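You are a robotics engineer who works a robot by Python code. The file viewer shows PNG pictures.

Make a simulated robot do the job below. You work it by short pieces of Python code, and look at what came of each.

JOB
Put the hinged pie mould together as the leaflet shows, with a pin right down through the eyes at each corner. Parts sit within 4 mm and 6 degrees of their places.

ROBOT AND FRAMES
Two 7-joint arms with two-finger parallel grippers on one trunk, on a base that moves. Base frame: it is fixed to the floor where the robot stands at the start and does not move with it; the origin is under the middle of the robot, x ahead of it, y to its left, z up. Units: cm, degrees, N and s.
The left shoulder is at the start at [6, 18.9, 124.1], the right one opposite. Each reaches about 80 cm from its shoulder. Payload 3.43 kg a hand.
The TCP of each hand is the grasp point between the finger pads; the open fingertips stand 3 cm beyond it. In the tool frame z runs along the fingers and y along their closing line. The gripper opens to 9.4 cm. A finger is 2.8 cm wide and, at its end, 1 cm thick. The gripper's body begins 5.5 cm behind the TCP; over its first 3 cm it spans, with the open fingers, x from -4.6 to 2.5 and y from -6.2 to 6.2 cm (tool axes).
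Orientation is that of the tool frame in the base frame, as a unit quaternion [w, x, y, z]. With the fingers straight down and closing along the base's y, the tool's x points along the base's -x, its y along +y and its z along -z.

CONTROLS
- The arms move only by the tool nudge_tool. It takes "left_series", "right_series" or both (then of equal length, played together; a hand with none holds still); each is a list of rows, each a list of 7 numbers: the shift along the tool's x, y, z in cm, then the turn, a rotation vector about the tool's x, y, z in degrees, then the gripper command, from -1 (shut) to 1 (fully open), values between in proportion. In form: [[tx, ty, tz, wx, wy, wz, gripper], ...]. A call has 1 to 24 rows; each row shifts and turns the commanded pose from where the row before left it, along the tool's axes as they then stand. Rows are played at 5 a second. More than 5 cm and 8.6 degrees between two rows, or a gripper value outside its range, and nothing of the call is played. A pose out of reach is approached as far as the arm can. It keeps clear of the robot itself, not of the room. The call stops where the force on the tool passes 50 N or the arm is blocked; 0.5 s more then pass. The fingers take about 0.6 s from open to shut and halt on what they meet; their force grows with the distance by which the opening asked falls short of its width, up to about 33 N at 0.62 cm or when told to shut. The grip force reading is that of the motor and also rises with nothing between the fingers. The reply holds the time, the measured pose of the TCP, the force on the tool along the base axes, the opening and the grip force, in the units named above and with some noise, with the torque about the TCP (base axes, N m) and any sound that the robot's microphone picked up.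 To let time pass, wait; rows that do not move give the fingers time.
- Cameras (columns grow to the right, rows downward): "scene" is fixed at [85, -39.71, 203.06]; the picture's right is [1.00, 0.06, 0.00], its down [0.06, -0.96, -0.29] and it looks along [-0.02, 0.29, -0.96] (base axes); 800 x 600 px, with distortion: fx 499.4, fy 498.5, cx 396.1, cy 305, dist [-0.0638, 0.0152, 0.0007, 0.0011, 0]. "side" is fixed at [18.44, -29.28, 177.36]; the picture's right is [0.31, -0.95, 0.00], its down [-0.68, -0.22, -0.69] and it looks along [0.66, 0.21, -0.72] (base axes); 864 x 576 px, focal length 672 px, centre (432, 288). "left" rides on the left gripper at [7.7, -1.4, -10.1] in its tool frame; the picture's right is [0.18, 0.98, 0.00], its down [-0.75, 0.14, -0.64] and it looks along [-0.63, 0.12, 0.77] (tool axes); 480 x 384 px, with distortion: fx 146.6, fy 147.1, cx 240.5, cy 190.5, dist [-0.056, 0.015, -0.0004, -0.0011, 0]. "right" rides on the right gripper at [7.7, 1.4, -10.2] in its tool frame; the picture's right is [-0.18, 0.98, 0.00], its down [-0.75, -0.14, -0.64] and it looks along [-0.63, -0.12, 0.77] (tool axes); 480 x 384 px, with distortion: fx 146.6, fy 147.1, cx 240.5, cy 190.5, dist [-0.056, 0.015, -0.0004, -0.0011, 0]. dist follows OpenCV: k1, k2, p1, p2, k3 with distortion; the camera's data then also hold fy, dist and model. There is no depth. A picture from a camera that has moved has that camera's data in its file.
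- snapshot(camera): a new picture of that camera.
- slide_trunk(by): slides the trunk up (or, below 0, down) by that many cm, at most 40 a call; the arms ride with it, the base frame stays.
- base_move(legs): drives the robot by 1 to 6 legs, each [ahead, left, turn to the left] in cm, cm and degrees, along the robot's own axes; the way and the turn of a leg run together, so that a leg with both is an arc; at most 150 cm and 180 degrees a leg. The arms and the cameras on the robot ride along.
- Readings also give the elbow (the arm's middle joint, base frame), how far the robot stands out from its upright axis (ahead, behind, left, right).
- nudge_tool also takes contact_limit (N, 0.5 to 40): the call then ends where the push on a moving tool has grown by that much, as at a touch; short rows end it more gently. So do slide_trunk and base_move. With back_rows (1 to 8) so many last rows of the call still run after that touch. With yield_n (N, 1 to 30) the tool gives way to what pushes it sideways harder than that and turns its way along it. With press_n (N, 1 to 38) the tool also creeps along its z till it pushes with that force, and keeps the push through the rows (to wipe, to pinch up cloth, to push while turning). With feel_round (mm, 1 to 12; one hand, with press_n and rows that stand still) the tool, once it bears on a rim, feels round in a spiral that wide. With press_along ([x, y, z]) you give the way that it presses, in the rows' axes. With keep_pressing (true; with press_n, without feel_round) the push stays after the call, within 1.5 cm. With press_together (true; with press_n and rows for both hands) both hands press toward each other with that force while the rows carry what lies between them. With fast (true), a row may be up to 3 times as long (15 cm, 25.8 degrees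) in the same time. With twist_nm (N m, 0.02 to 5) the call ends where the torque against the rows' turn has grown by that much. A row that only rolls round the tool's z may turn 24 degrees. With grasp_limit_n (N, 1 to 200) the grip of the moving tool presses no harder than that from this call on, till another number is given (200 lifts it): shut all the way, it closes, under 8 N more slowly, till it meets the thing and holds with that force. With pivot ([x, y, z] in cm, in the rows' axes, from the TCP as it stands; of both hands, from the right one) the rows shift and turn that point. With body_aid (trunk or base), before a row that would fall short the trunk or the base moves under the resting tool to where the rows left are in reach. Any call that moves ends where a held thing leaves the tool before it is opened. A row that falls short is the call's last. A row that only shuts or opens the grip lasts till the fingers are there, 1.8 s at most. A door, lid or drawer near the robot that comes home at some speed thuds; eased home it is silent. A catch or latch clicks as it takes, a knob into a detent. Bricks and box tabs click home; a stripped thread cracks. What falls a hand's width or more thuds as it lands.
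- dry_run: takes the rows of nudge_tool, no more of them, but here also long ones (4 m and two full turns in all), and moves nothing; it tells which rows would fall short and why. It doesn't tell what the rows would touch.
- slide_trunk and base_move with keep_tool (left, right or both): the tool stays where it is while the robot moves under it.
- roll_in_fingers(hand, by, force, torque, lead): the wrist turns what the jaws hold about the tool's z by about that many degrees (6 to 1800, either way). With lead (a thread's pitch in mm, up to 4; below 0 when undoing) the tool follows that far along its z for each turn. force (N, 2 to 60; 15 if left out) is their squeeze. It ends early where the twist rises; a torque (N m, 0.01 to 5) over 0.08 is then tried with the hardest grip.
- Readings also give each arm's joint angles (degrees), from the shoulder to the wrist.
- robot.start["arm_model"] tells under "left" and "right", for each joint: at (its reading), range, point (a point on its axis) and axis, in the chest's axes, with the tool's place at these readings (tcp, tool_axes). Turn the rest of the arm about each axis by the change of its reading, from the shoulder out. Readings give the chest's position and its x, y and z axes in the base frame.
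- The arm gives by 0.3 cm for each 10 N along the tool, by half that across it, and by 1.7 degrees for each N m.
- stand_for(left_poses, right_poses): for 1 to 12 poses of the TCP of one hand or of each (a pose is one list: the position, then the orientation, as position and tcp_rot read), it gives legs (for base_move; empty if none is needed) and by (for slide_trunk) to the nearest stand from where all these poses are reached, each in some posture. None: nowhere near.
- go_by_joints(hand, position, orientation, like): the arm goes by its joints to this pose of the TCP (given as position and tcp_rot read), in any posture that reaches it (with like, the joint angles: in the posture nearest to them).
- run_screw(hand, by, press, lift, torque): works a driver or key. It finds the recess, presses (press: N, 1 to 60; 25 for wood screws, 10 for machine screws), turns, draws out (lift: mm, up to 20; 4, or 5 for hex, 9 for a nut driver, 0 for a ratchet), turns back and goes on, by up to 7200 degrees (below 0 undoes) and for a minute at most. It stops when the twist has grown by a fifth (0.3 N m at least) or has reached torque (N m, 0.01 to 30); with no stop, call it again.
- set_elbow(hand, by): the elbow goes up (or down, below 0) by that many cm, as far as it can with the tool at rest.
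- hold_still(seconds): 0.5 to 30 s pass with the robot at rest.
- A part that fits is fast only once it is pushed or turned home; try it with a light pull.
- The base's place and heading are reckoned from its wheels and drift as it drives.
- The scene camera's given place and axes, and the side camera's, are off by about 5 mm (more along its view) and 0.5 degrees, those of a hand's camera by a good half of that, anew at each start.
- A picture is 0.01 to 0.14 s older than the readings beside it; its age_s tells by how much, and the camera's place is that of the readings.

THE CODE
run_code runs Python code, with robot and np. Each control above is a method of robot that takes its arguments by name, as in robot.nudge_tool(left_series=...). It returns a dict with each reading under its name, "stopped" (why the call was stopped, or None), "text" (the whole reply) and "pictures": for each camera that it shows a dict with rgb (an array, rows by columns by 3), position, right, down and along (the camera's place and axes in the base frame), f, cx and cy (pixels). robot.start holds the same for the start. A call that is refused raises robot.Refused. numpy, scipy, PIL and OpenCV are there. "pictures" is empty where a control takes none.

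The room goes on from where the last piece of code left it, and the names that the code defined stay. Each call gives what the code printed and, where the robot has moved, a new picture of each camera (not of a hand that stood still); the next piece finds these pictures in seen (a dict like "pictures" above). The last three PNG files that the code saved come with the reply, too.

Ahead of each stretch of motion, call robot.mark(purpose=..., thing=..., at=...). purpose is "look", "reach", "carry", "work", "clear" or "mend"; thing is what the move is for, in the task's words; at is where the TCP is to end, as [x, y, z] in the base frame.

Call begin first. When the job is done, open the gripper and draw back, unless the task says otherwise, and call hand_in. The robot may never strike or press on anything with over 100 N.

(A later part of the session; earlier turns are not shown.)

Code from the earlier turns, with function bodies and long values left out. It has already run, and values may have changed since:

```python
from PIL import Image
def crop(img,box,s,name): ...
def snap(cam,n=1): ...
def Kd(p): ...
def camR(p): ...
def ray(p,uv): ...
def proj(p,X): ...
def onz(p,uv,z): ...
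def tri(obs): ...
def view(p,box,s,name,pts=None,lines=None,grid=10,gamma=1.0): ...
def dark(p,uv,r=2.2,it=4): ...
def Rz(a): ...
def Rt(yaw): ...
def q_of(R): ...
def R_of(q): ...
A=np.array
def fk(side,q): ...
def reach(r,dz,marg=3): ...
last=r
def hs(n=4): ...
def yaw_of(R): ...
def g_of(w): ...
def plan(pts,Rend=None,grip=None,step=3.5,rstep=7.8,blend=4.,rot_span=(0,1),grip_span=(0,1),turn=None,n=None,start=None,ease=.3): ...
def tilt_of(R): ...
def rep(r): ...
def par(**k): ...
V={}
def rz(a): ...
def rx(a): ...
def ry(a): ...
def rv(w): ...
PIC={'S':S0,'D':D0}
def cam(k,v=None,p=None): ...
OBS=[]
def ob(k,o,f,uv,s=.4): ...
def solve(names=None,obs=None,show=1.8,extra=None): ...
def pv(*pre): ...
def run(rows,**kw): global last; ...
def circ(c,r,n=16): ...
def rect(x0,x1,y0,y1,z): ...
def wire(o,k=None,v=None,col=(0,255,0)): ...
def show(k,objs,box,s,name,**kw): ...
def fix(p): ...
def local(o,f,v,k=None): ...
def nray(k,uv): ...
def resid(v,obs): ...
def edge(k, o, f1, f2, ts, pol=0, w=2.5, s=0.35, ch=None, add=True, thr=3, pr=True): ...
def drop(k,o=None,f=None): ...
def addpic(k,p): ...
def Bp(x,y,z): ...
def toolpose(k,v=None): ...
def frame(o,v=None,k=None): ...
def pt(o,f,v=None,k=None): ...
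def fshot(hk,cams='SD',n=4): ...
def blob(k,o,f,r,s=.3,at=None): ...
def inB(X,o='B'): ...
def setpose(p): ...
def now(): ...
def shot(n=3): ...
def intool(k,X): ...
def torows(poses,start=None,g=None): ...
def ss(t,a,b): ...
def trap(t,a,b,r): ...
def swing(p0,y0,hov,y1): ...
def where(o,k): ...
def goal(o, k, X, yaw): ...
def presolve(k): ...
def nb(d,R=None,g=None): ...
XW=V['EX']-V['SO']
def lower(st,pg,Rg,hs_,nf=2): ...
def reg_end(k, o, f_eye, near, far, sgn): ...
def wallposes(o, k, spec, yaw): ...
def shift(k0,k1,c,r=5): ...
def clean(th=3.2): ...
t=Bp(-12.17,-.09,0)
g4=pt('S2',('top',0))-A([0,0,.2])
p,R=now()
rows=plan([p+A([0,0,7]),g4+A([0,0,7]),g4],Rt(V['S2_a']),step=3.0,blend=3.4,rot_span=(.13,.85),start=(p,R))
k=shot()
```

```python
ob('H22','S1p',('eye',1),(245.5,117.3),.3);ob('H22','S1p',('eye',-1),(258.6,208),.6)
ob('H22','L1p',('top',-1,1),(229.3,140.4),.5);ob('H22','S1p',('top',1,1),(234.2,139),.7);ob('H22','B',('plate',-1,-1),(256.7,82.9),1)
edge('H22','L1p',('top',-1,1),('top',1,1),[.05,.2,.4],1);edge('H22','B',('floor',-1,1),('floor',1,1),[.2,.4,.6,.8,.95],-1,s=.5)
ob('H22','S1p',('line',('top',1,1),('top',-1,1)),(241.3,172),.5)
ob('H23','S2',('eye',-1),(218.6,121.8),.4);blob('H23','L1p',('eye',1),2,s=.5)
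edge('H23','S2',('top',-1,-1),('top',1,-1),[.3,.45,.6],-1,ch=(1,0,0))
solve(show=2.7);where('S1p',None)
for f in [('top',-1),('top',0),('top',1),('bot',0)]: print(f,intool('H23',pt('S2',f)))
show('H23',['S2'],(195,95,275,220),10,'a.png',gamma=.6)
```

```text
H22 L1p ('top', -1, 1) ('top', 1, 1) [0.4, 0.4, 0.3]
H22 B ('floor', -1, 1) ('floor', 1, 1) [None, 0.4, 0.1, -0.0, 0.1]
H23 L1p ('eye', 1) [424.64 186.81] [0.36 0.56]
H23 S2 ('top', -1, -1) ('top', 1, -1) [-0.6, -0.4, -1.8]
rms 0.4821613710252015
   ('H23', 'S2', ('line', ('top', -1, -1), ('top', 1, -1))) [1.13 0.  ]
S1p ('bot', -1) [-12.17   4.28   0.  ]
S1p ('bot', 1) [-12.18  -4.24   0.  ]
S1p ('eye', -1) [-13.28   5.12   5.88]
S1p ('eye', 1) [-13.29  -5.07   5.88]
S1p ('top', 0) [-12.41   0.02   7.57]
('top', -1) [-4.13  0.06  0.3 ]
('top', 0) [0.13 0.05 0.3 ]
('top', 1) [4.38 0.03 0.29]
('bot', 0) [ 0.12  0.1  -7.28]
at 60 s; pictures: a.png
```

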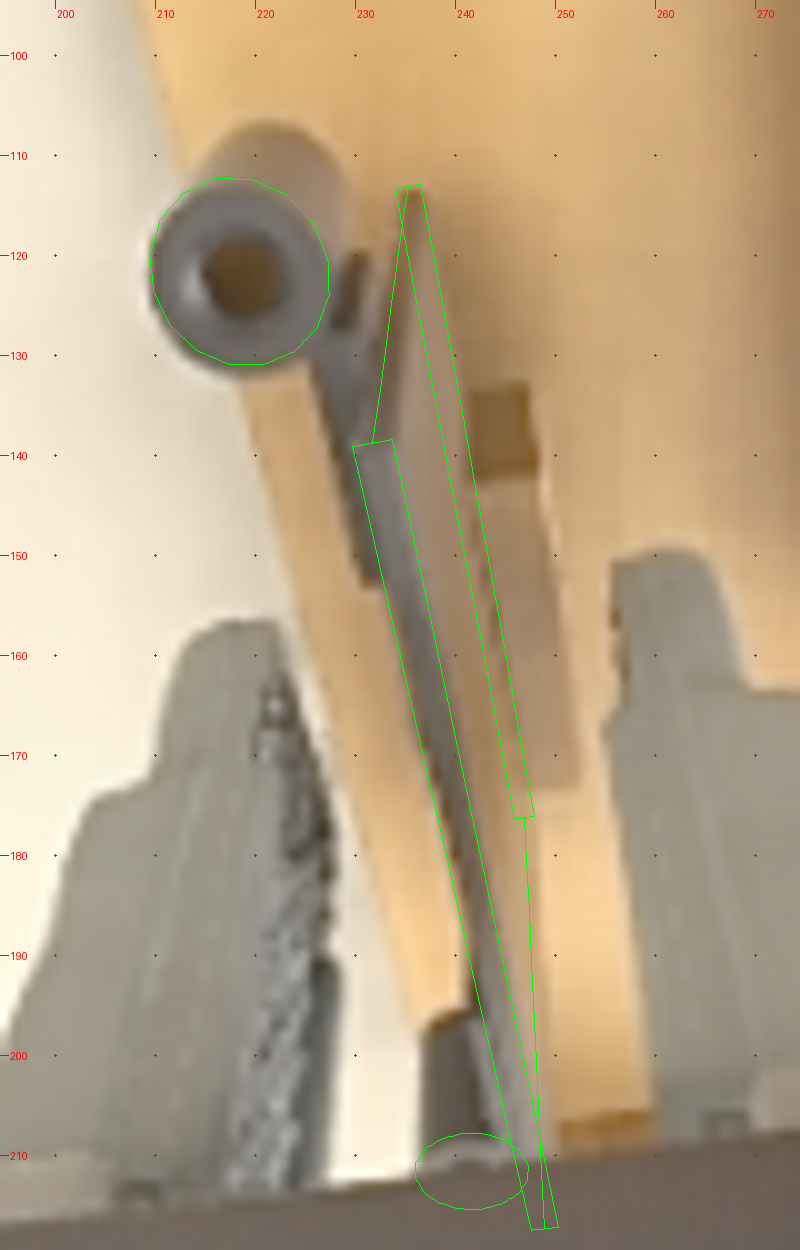

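```python
clean();b=intool('H23',pt('S2',('bot',0)))
run([[0,.04,0,0,0,0,g_of(1.6)],[0,0,0,0,0,0,-1]])
assert last['right_grip_force']>20 and .3<last['right_opening']<1
fin=Bp(XW,-b[0]-.08,-b[2]);hov=Bp(XW+.45,-b[0]-.08,-b[2]+4.4)
robot.mark(purpose='carry',thing='second end wall',at=[float(x) for x in fin])
p,R=now();up=Bp(XW+1.0,-b[0],-b[2]+10.6)
rows=plan([p+A([0,0,10.2]),up,hov],Rt(V['B_a']+90),step=2.6,blend=[5.5,3],rot_span=(.15,.8),start=(p,R));print(len(rows))
dr=robot.dry_run(right_series=rows)['text'];print(dr);assert 'every row' in dr
run(rows)
k=shot();fshot(k)
par(S2h_x=(b[0],.05),S2h_y=(-.02,.06),S2h_z=(b[2],.07),S2h_a=(0,.3),S2h_l=(0,.4),S2h_p=(0,.4))
where('S2h',k)
show(k,['B','S2h','L1p','L2p','S1p'],(180,40,480,220),5.5,'a.png',gamma=.7)
view(PIC[k],(195,70,285,175),12,'b.png',gamma=.6)
a=show('S'+k[1:],['S2h','L1p','L2p','S1p'],(262,190,402,275),8,None,gamma=.7);d=show('D'+k[1:],['S2h','L1p'],(280,300,340,385),8,None,gamma=.7)
Image.fromarray(np.hstack([A(a),A(d)])).save('c.png')
```

```text
t 60.7 pos [74.32, -15.15, 95.83] yaw 11.25 tilt [-0.13  0.1 ] F [0.1, 0.9, -0.3] T [0.05, 0.01, -0.04] open 0.66 gf 33.0 stopped None
   q [80.2, 49.1, 34.9, 80.9, 0.7, 15.1, -22.4] chest [16.76, -7.22, 133.09] [16.45, -6.97, 69.6]
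   >> right joints allow a turn about the tool's z of: [190.0, -150.0]
19
every row is in reach
t 65.1 pos [76.36, 14.07, 100.01] yaw 98.03 tilt [ 0.1  -0.24] F [0.3, 0.2, -1.6] T [-0.03, -0.02, -0.01] open 0.66 gf 33.0 stopped None
   q [40.4, 53.0, 26.2, 70.5, -0.5, 30.2, -68.4] chest [16.75, -7.12, 133.12] [16.45, -6.97, 69.6]
   >> right joints allow a turn about the tool's z of: [240.0, -100.0]
H24 tcp [ 76.32  14.12 100.03] yaw 97.98 tilt [ 0.18 -0.23] read-cam [ 0.08 -0.1  -0.04]
S2h ('bot', -1) [12.75 -4.17  4.39]
S2h ('bot', 1) [12.74  4.34  4.35]
S2h ('eye', -1) [13.66 -4.98 10.31]
S2h ('eye', 1) [13.65  5.21 10.26]
S2h ('top', 0) [12.73  0.12 11.94]
at 65 s; pictures: scene, right, side, a.png, b.png, c.png
```

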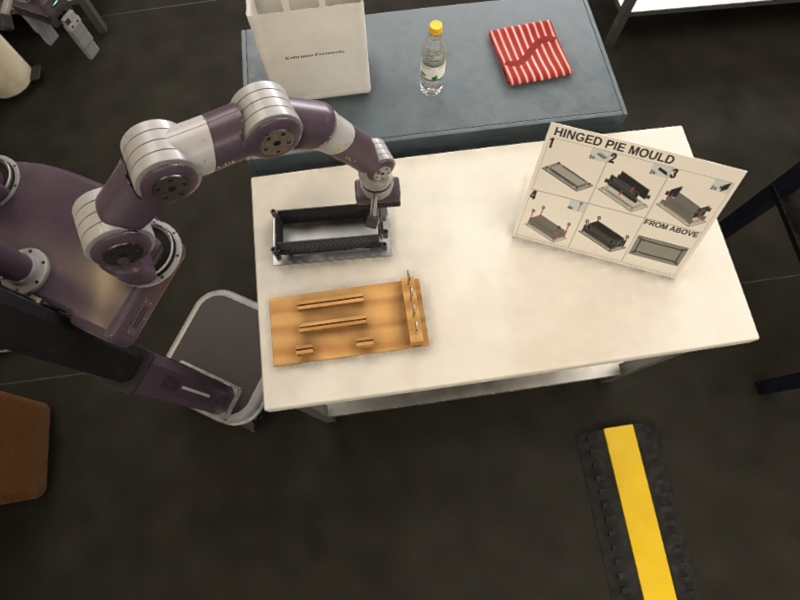

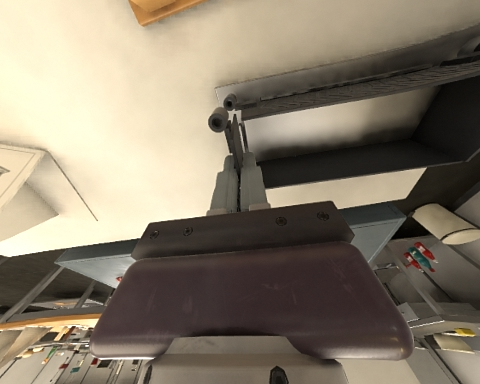

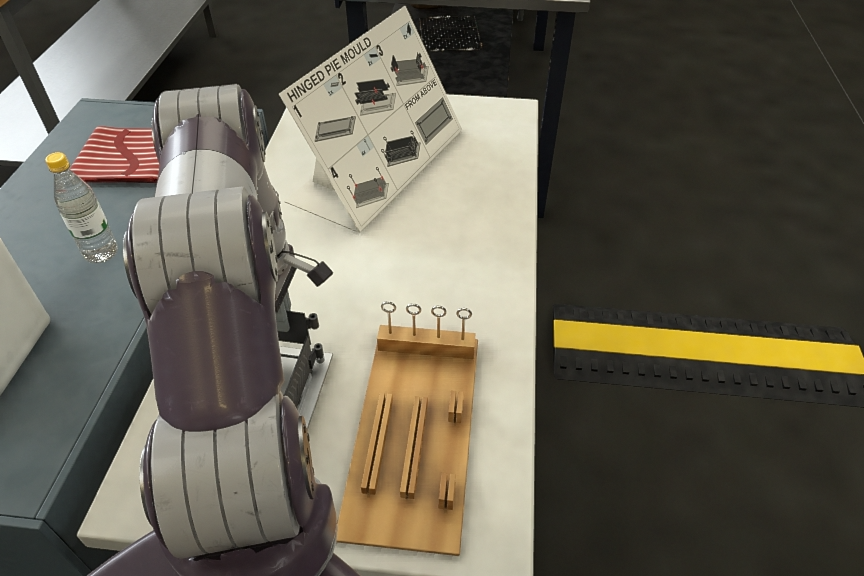

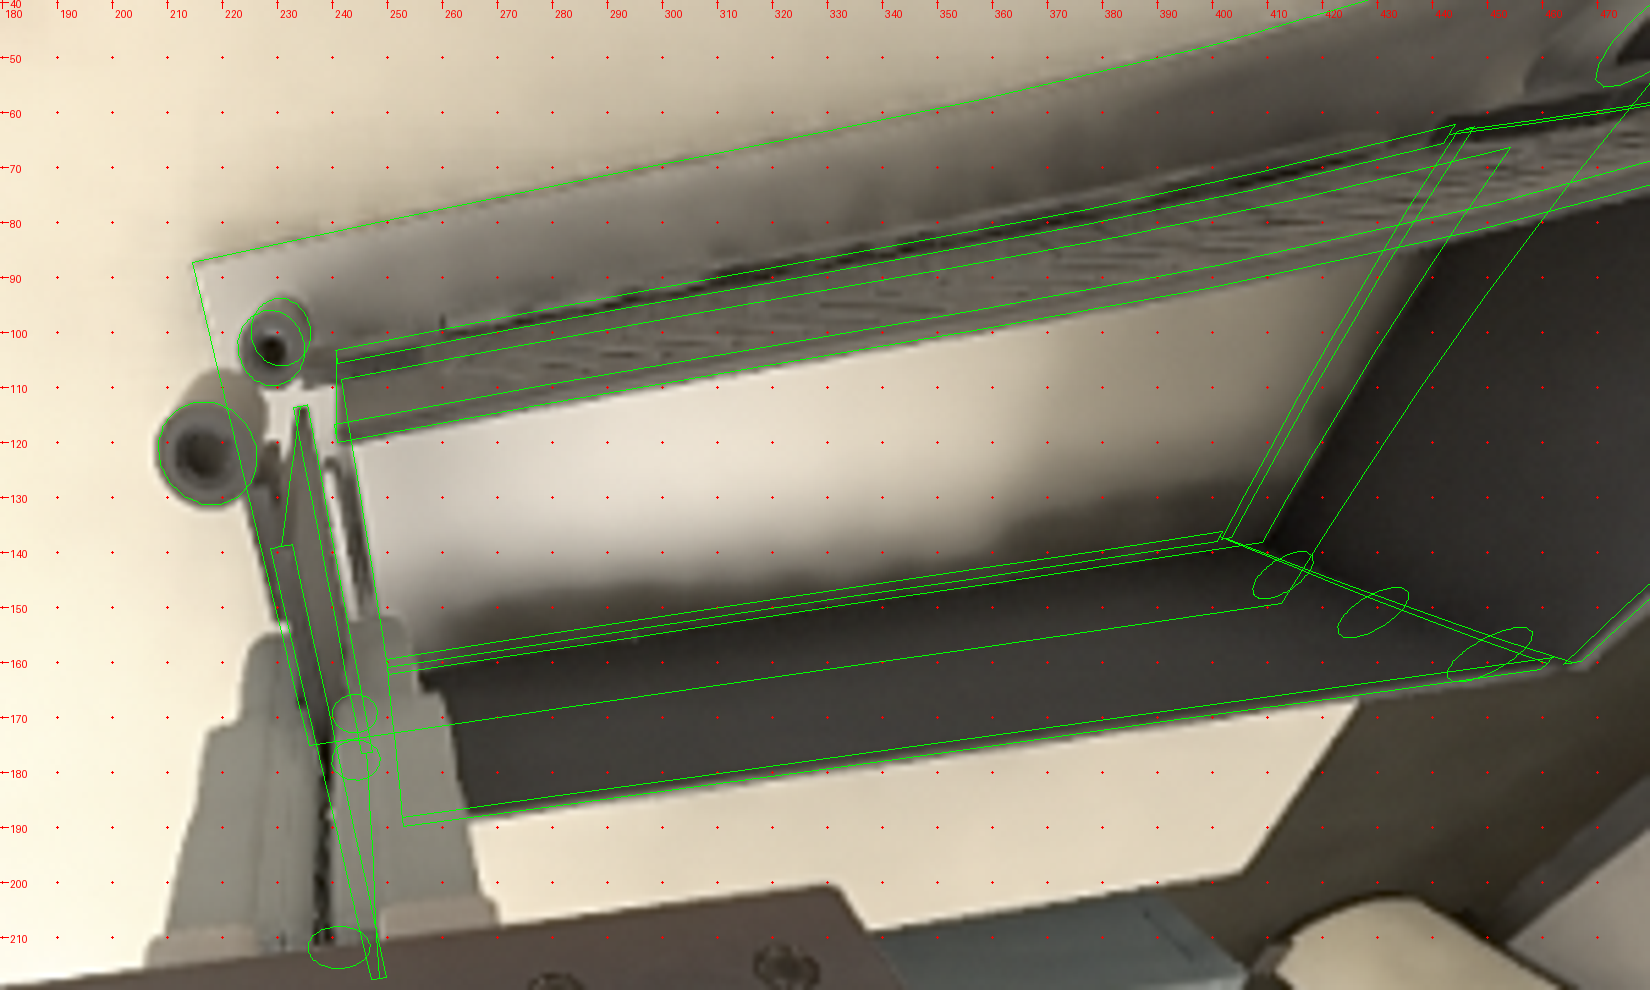

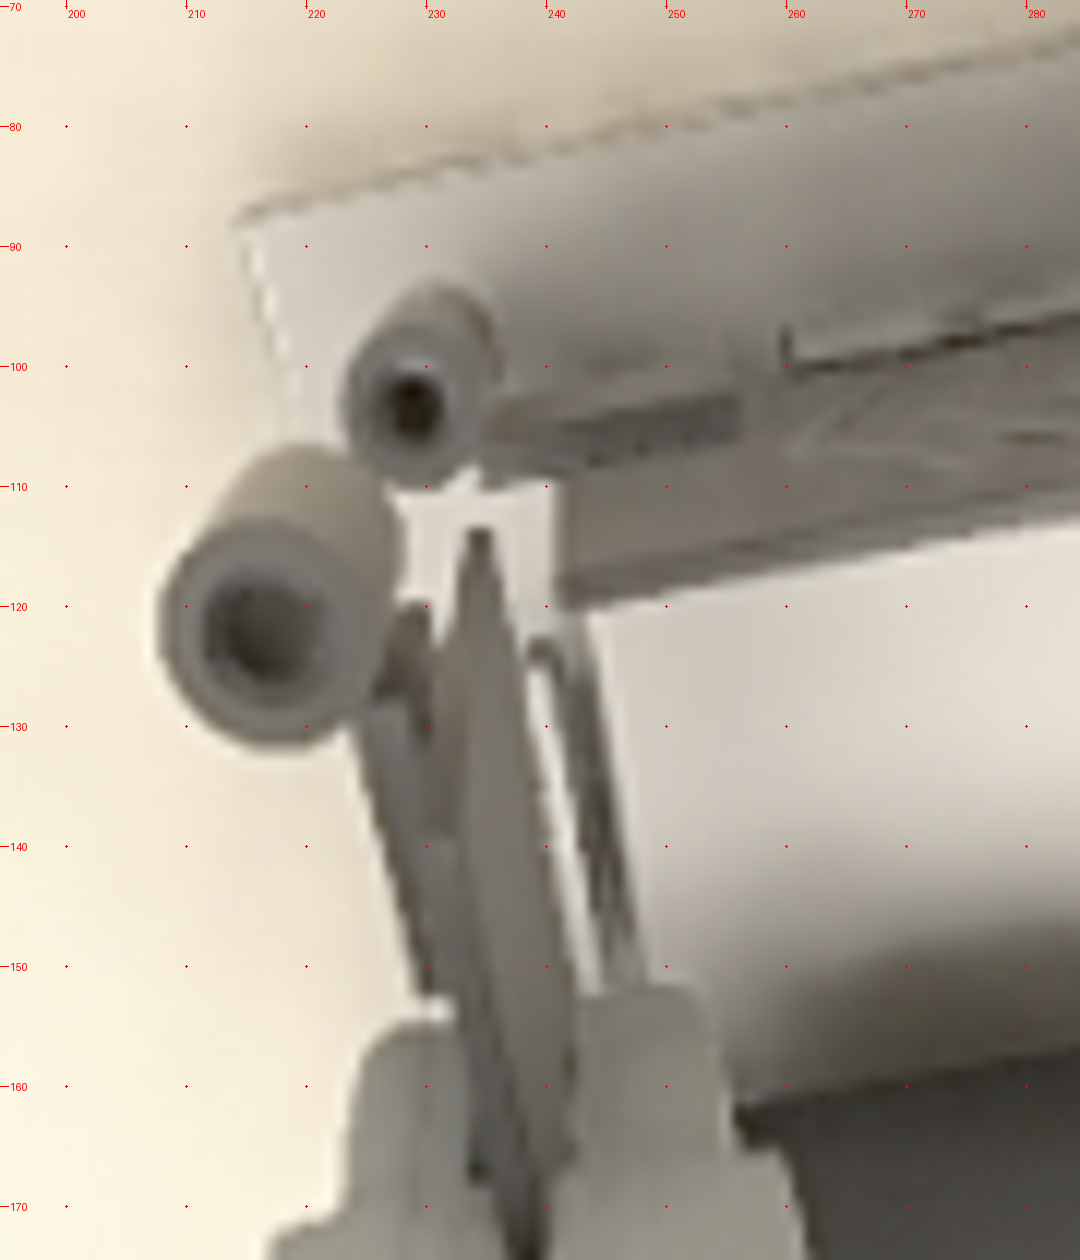

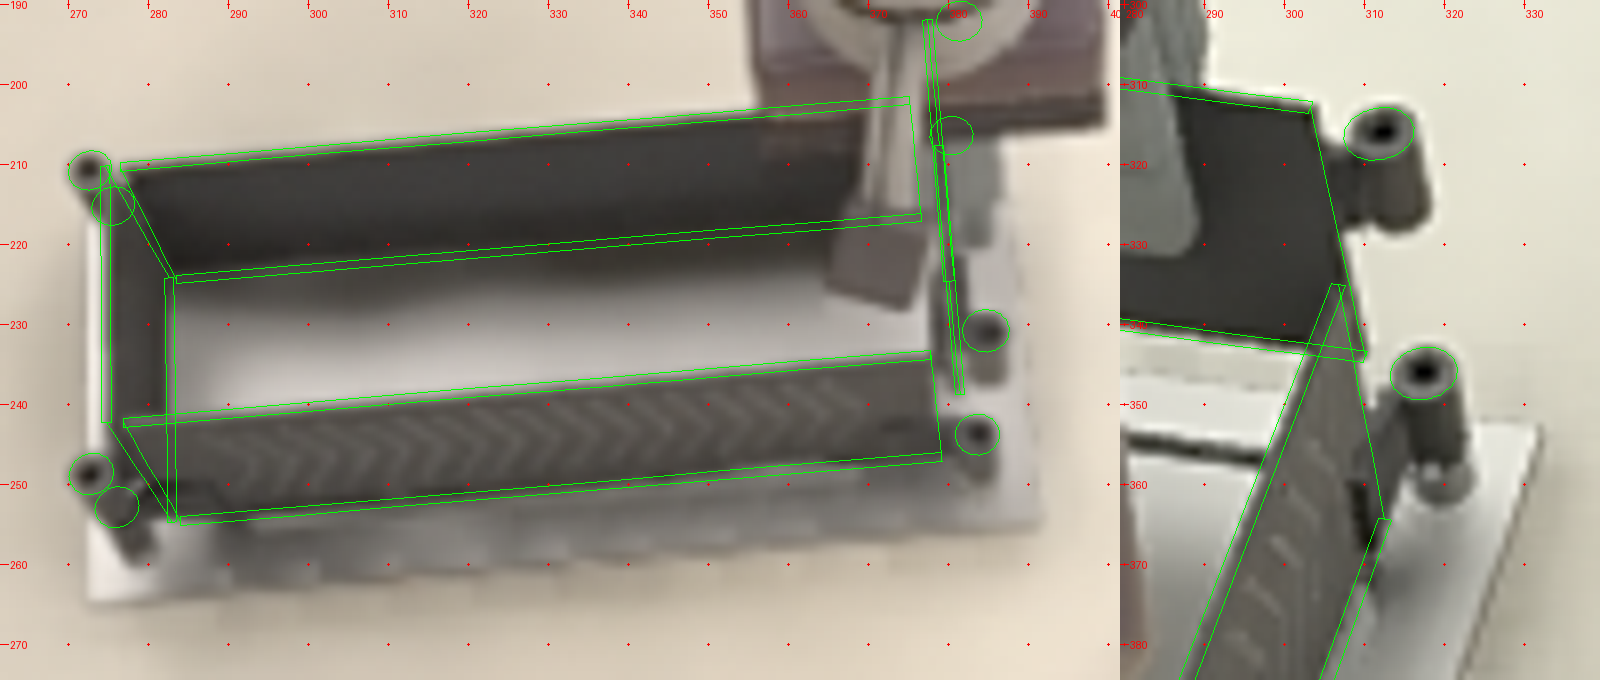

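```python
for o,f,a,s in [('S2h',('eye',-1),(217.2,122.0),.3),('S2h',('bot',-1),(234.3,113.2),.4),('L1p',('eye',1),(228.8,103.1),.3),('B',('plate',1,-1),(214.3,87.6),.5),('L1p',('top',1,1),(240.9,120.7),.5)]: ob('H24',o,f,a,s)
def reg_far(k):
    edge(k,'L1p',('top',-1,1),('top',1,1),[.93,.8,.6,.45],1)
    edge(k,'L2p',('top',1,-1),('top',-1,-1),[.2,.4,.6,.8],1,s=.5)
    edge(k,'L1p',('top',1,1),('bot',1,1),[.1,.25],-1)
presolve('H24');reg_far('H24')
blob('S24','S2h',('eye',-1),1.6,s=.4);blob('D24','S2h',('eye',-1),2.5);blob('S24','S1p',('eye',-1),1.6);blob('S24','S1p',('eye',1),1.6)
solve(show=2.7);where('S2h','H24');where('S1p',None);where('L1p',None);where('L2p',None)
print('right strap inner',inB(onz(cam('H24'),(237.5,109.9),V['B_z']+3.5)))
```

```text
rms 0.44381315428129886
H24 L1p ('top', -1, 1) ('top', 1, 1) [0.5, 0.5, 0.4, 0.5]
H24 L2p ('top', 1, -1) ('top', -1, -1) [0.6, 0.8, 0.5, 0.5]
H24 L1p ('top', 1, 1) ('bot', 1, 1) [-0.2, -0.3]
S24 S2h ('eye', -1) [385.29 231.17] [0.59 0.22]
D24 S2h ('eye', -1) [312.35 315.93] [ 0.37 -0.39]
S24 S1p ('eye', -1) [272.63 210.65] [-0.11 -0.15]
S24 S1p ('eye', 1) [272.75 248.86] [-0.17  0.11]
rms 0.47208471613486297
S2h ('bot', -1) [12.74 -4.24  4.39]
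S2h ('bot', 1) [12.73  4.28  4.36]
S2h ('eye', -1) [13.67 -5.05 10.31]
S2h ('eye', 1) [13.65  5.14 10.27]
S2h ('top', 0) [12.73  0.05 11.95]
S1p ('bot', -1) [-12.18   4.28   0.  ]
S1p ('bot', 1) [-12.19  -4.24   0.  ]
S1p ('eye', -1) [-13.29   5.12   5.88]
S1p ('eye', 1) [-13.3   -5.07   5.88]
S1p ('top', 0) [-12.42   0.02   7.57]
L1p ('bot', -1) [-11.91  -4.24   0.  ]
L1p ('bot', 1) [12.02 -4.24  0.  ]
L1p ('eye', -1) [-13.08  -5.17   3.54]
L1p ('eye', 1) [13.19 -5.17  3.54]
L1p ('top', 0) [ 0.05 -4.3   7.57]
L2p ('bot', -1) [11.98  4.17  0.  ]
L2p ('bot', 1) [-11.95   4.18   0.  ]
L2p ('eye', -1) [13.14  5.09  3.54]
L2p ('eye', 1) [-13.12   5.1    3.54]
L2p ('top', 0) [0.01 4.21 7.57]
right strap inner [12.36 -4.34  3.5 ]
at 65 s; pictures: none, as the robot has not moved
```

```python
st=toolpose('H24');x=12.3
spec=[(12.62,.02,4.15,.6),(12.47,.02,3.85,1.3),(12.34,.02,3.56,2.0),(x,-.05,3.48,2.0),(x,-.12,3.42,2.0),(x,-.12,3.15,1.7),(x,-.1,2.85,1.0),(x,-.08,2.5,.4),(x,-.07,2.15,0),(x,-.07,1.8,0),(x,-.07,1.6,0)]
run(torows(wallposes('S2h','H24',spec,90),st),contact_limit=5)
k=shot();fshot(k)
reg_far(k);blob('S'+k[1:],'S2h',('eye',-1),1.6,s=.5);blob('D'+k[1:],'S2h',('eye',-1),2.5)
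presolve(k);clean();solve(show=2.7);where('S2h',k)
show(k,['B','S2h','L1p','L2p'],(195,70,285,175),10,'a.png',gamma=.6)
```

```text
t 67.6 pos [75.96, 13.97, 97.17] yaw 98.03 tilt [-0.09  0.08] F [0.4, 1.3, -0.3] T [0.08, 0.03, -0.01] open 0.66 gf 32.9 stopped None
   q [40.7, 56.6, 26.9, 68.8, 0.3, 27.7, -69.4] chest [16.74, -7.07, 133.11] [16.45, -6.97, 69.6]
   >> right joints allow a turn about the tool's z of: [240.0, -100.0]
H25 tcp [75.94 13.9  97.28] yaw 97.99 tilt [-0.01  0.11] read-cam [ 0.05  0.15 -0.22]
H25 L1p ('top', -1, 1) ('top', 1, 1) [0.8, 0.9, 1.1, 1.1]
H25 L2p ('top', 1, -1) ('top', -1, -1) [0.9, 1.2, 1.2, 1.1]
H25 L1p ('top', 1, 1) ('bot', 1, 1) [None, None]
S25 S2h ('eye', -1) [383.6  237.15] [0.13 0.3 ]
D25 S2h ('eye', -1) [315.13 329.64] [ 0.54 -0.14]
rms 0.2962860557997323
rms 0.47010168501521266
S2h ('bot', -1) [12.35 -4.39  1.62]
S2h ('bot', 1) [12.35  4.13  1.63]
S2h ('eye', -1) [13.29 -5.24  7.53]
S2h ('eye', 1) [13.28  4.96  7.54]
S2h ('top', 0) [12.36 -0.14  9.2 ]
at 68 s; pictures: scene, right, side, a.png
```

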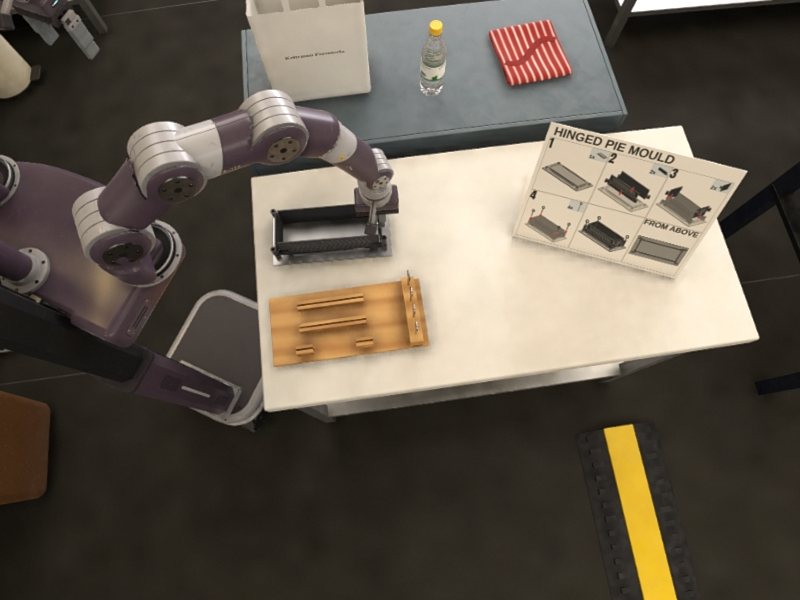

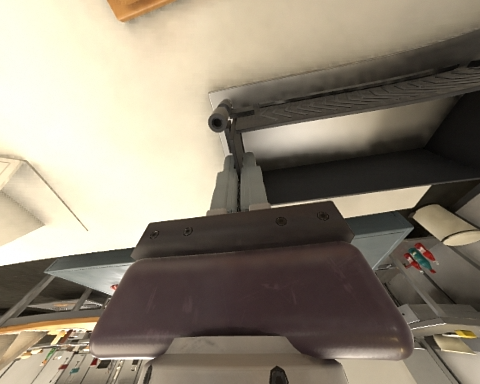

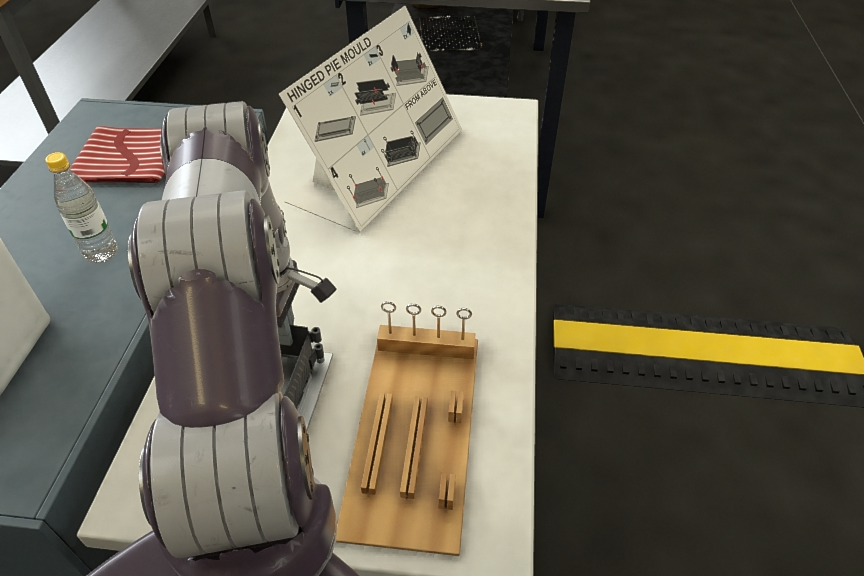

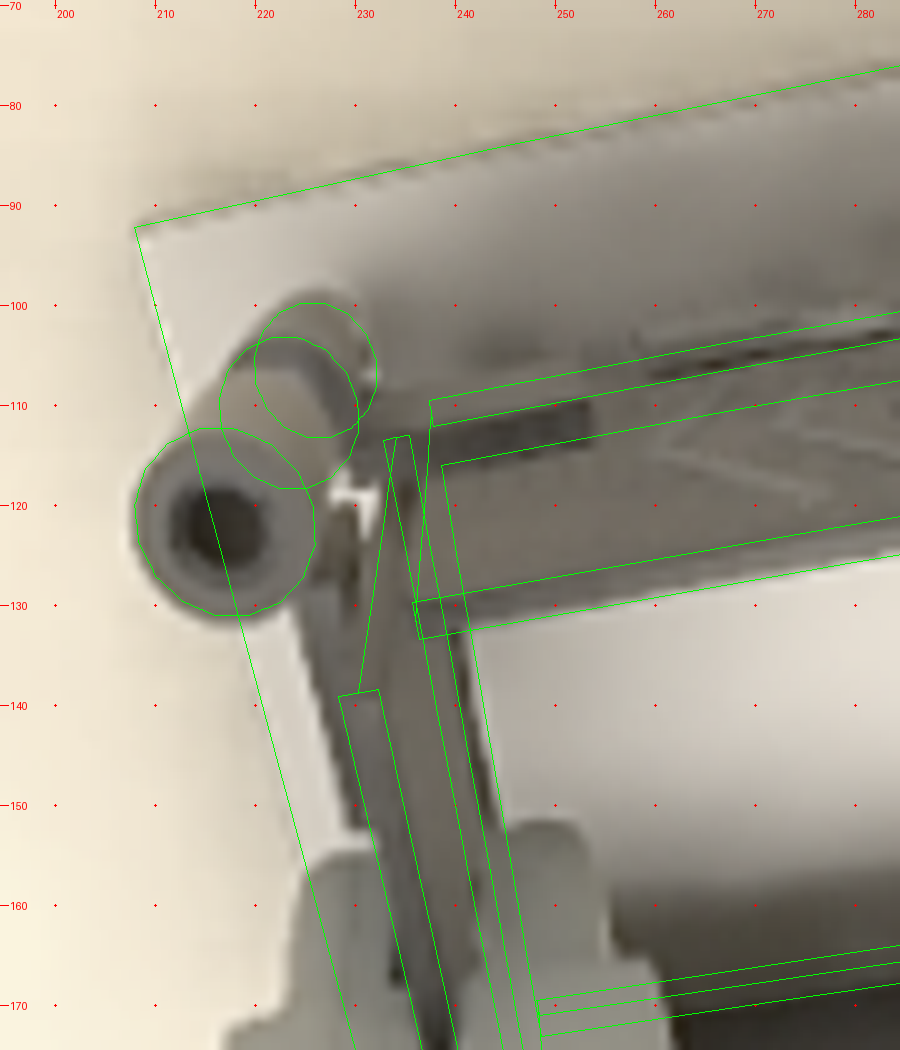

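```python
run([nb((-.07,.06,-.1)),nb((-.05,.05,-.2))]+[nb((0,0,-.35))]*3+[nb((0,0,-.25)),nb((0,0,-.2)),nb((0,0,-.2))],contact_limit=5)
k=shot();fshot(k)
reg_far(k);blob('S'+k[1:],'S2h',('eye',-1),1.6,s=.5);blob('D'+k[1:],'S2h',('eye',-1),2.5)
presolve(k);clean();solve(show=2.7);where('S2h',k)
show(k,['B','S2h','L1p','L2p'],(195,80,275,160),12,'a.png',gamma=.6)
view(PIC['D'+k[1:]],(290,320,340,380),14,'b.png',gamma=.6)
```

```text
t 69.8 pos [75.98, 14.04, 95.76] yaw 98.03 tilt [ 0. -0.] F [-0.5, 0.1, -0.1] T [0.0, -0.04, 0.0] open 0.66 gf 33.1 stopped stopped in row 8 (right hand): the force on the tool changed by as much as was asked; the commanded pose now lies on the row's line, as far along as the tool got
   q [40.4, 59.3, 26.8, 67.0, 0.0, 26.8, -68.8] chest [16.74, -7.1, 133.11] [16.45, -6.97, 69.6]
   >> right joints allow a turn about the tool's z of: [240.0, -100.0]
   >> stopped in row 8 (right hand): the force on the tool changed by as much as was asked; the commanded pose now lies on the row's line, as far along as the tool got
H26 tcp [75.89 13.99 95.74] yaw 97.96 tilt [0.03 0.02] read-cam [0.17 0.1  0.04]
H26 L1p ('top', -1, 1) ('top', 1, 1) [1.1, 1.2, 1.6, 1.3]
H26 L2p ('top', 1, -1) ('top', -1, -1) [-0.0, 1.4, 1.3, None]
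H26 L1p ('top', 1, 1) ('bot', 1, 1) [-0.3, None]
S26 S2h ('eye', -1) [383.7  239.66] [0.15 0.42]
D26 S2h ('eye', -1) [315.57 336.43] [0.34 0.44]
rms 0.6220562192441403
rms 0.4721928022787585
S2h ('bot', -1) [12.26 -4.31  0.06]
S2h ('bot', 1) [12.26  4.2   0.07]
S2h ('eye', -1) [13.2  -5.15  5.98]
S2h ('eye', 1) [13.2   5.04  5.98]
S2h ('top', 0) [12.28 -0.06  7.64]
at 70 s; pictures: scene, right, side, a.png, b.png
```

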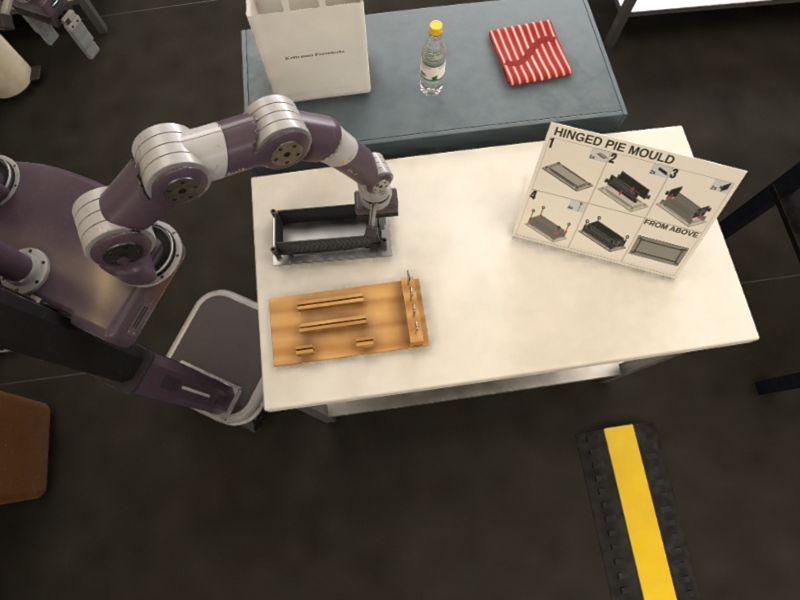

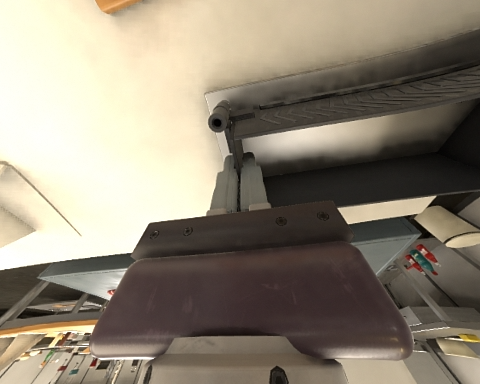

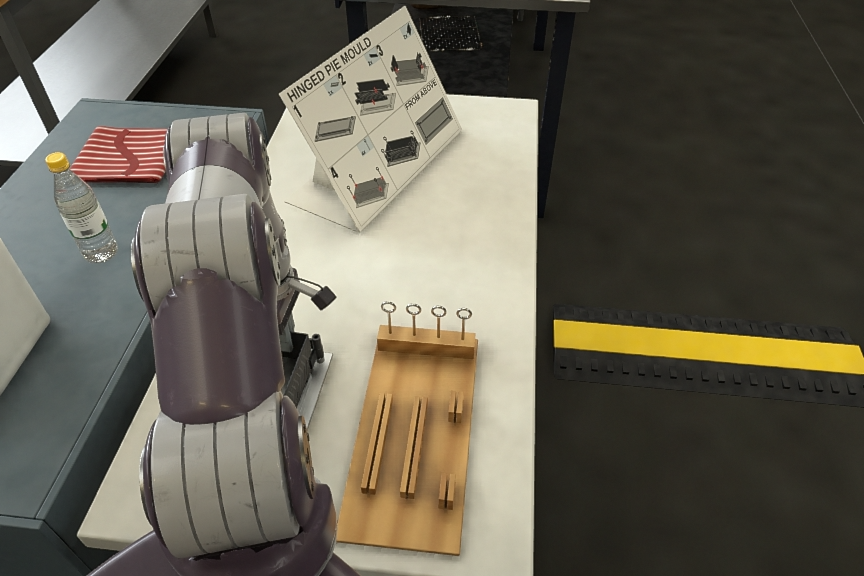

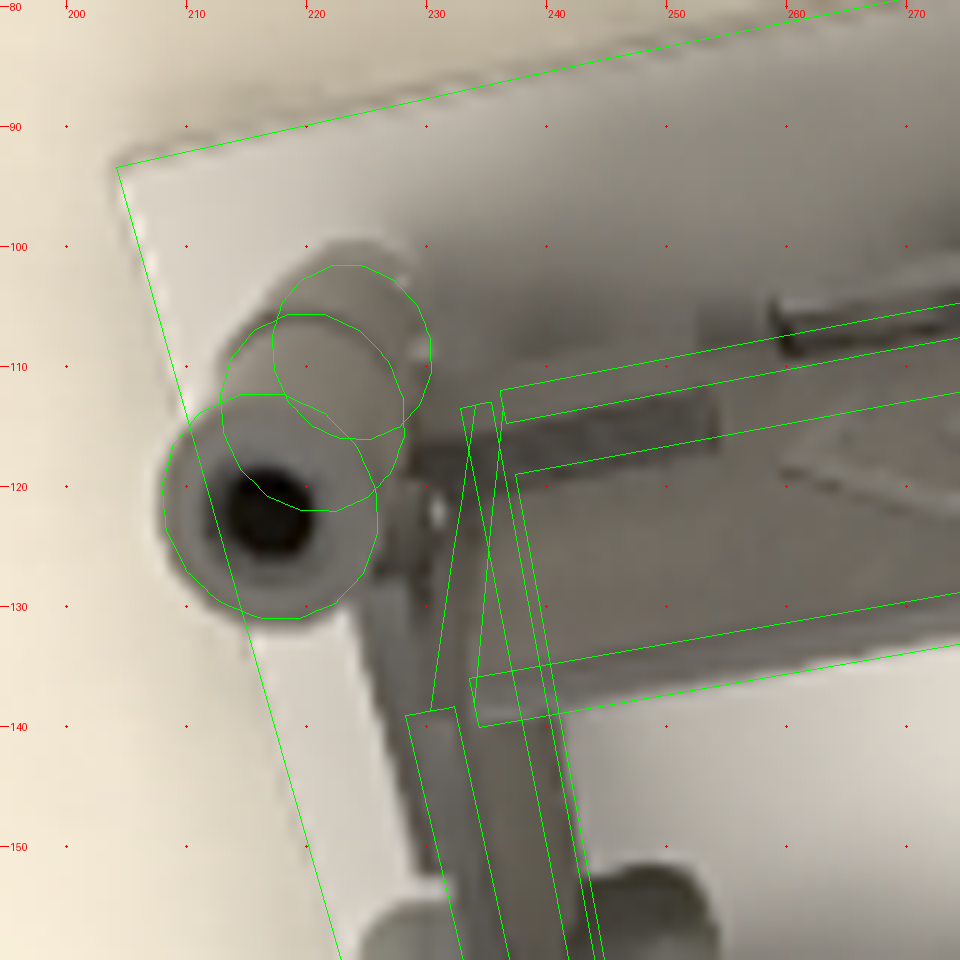

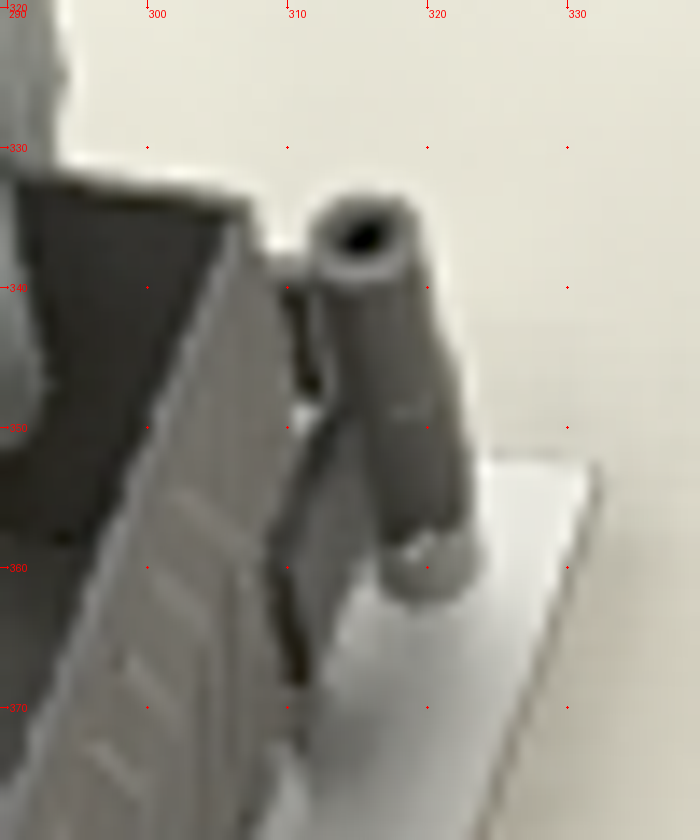

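```python
p,R=now()
robot.mark(purpose='clear',thing='second end wall',at=[float(x) for x in p+A([0,0,.2])])
run([nb((-.04,.02,-.03)),nb((0,0,0),g=g_of(1.4)),nb((0,0,.3),g=g_of(3.2))])
k=shot();krel=k
t=Bp(12.24,-.04,0);par(S2p_x=(t[0],.07),S2p_y=(t[1],.1),S2p_a=(V['B_a']+90,.6),S2p_l=(1,3))
show(k,['S2p','L1p'],(195,85,285,220),8,'a.png',gamma=.55)
pv('pin','ring','K_')
g5=pt('K',('ring',1))+A([0,0,1.7]);print(g5)
robot.mark(purpose='reach',thing='first pin',at=[float(x) for x in g5])
p,R=now()
rows=plan([p+A([0,0,8.2]),g5+A([0,0,4.6]),g5],Rt(V['K_a']+90),step=2.6,blend=[4,2.5],rot_span=(.2,.8),start=(p,R));print(len(rows))
dr=robot.dry_run(right_series=rows)['text'];print(dr);assert 'every row' in dr
run(rows)
k=shot();fshot(k)
show(k,['K'],(170,0,300,220),6,'b.png',gamma=.7)
show('S'+k[1:],['L2p','L1p','S1p','S2p'],(262,190,432,300),9,'c.png',gamma=.6)
print(intool(k,pt('K',('ring',1))),intool(k,pt('K',('pin',1))))
```

```text
t 71.0 pos [75.78, 13.9, 96.1] yaw 97.95 tilt [-0.2   0.47] F [0.3, -0.5, -0.4] T [-0.01, -0.01, 0.01] open 3.18 gf 0.1 stopped None
   q [40.6, 58.6, 27.0, 67.5, 0.9, 26.7, -69.7] chest [16.74, -7.13, 133.12] [16.45, -6.97, 69.6]
   >> right joints allow a turn about the tool's z of: [240.0, -100.0]
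H27 tcp [75.78 13.89 96.04] yaw 97.92 tilt [-0.07  0.44] read-cam [-0.01  0.01  0.12]
K_x=51.82(0.03)  K_y=-13.27(0.04)  K_a=10.98(0.10)  K_z=88.55(0.06)  pinx=33.76(0.06)  pin0=-0.03(0.05)  pind=3.99(0.02)  pinz=3.26(0.08)  ringz=9.60(0.07)
[83.83 -1.   99.85]
13
every row is in reach
t 74.7 pos [83.79, -0.98, 99.91] yaw 100.62 tilt [ 0.1  -0.23] F [-0.2, -0.7, 0.5] T [0.05, 0.02, 0.0] open 3.18 gf 0.0 stopped None
   q [60.9, 57.3, 23.3, 64.8, -0.6, 34.4, -91.4] chest [16.86, -7.08, 133.02] [16.45, -6.97, 69.6]
   >> right joints allow a turn about the tool's z of: [260.0, -80.0]
H28 tcp [83.8  -1.03 99.89] yaw 100.63 tilt [ 0.17 -0.25] read-cam [-0.01  0.1   0.05]
[ 0.03 -0.03 -1.74] [ 0.06 -0.02 -8.07]
at 75 s; pictures: scene, right, side, a.png, b.png, c.png
```

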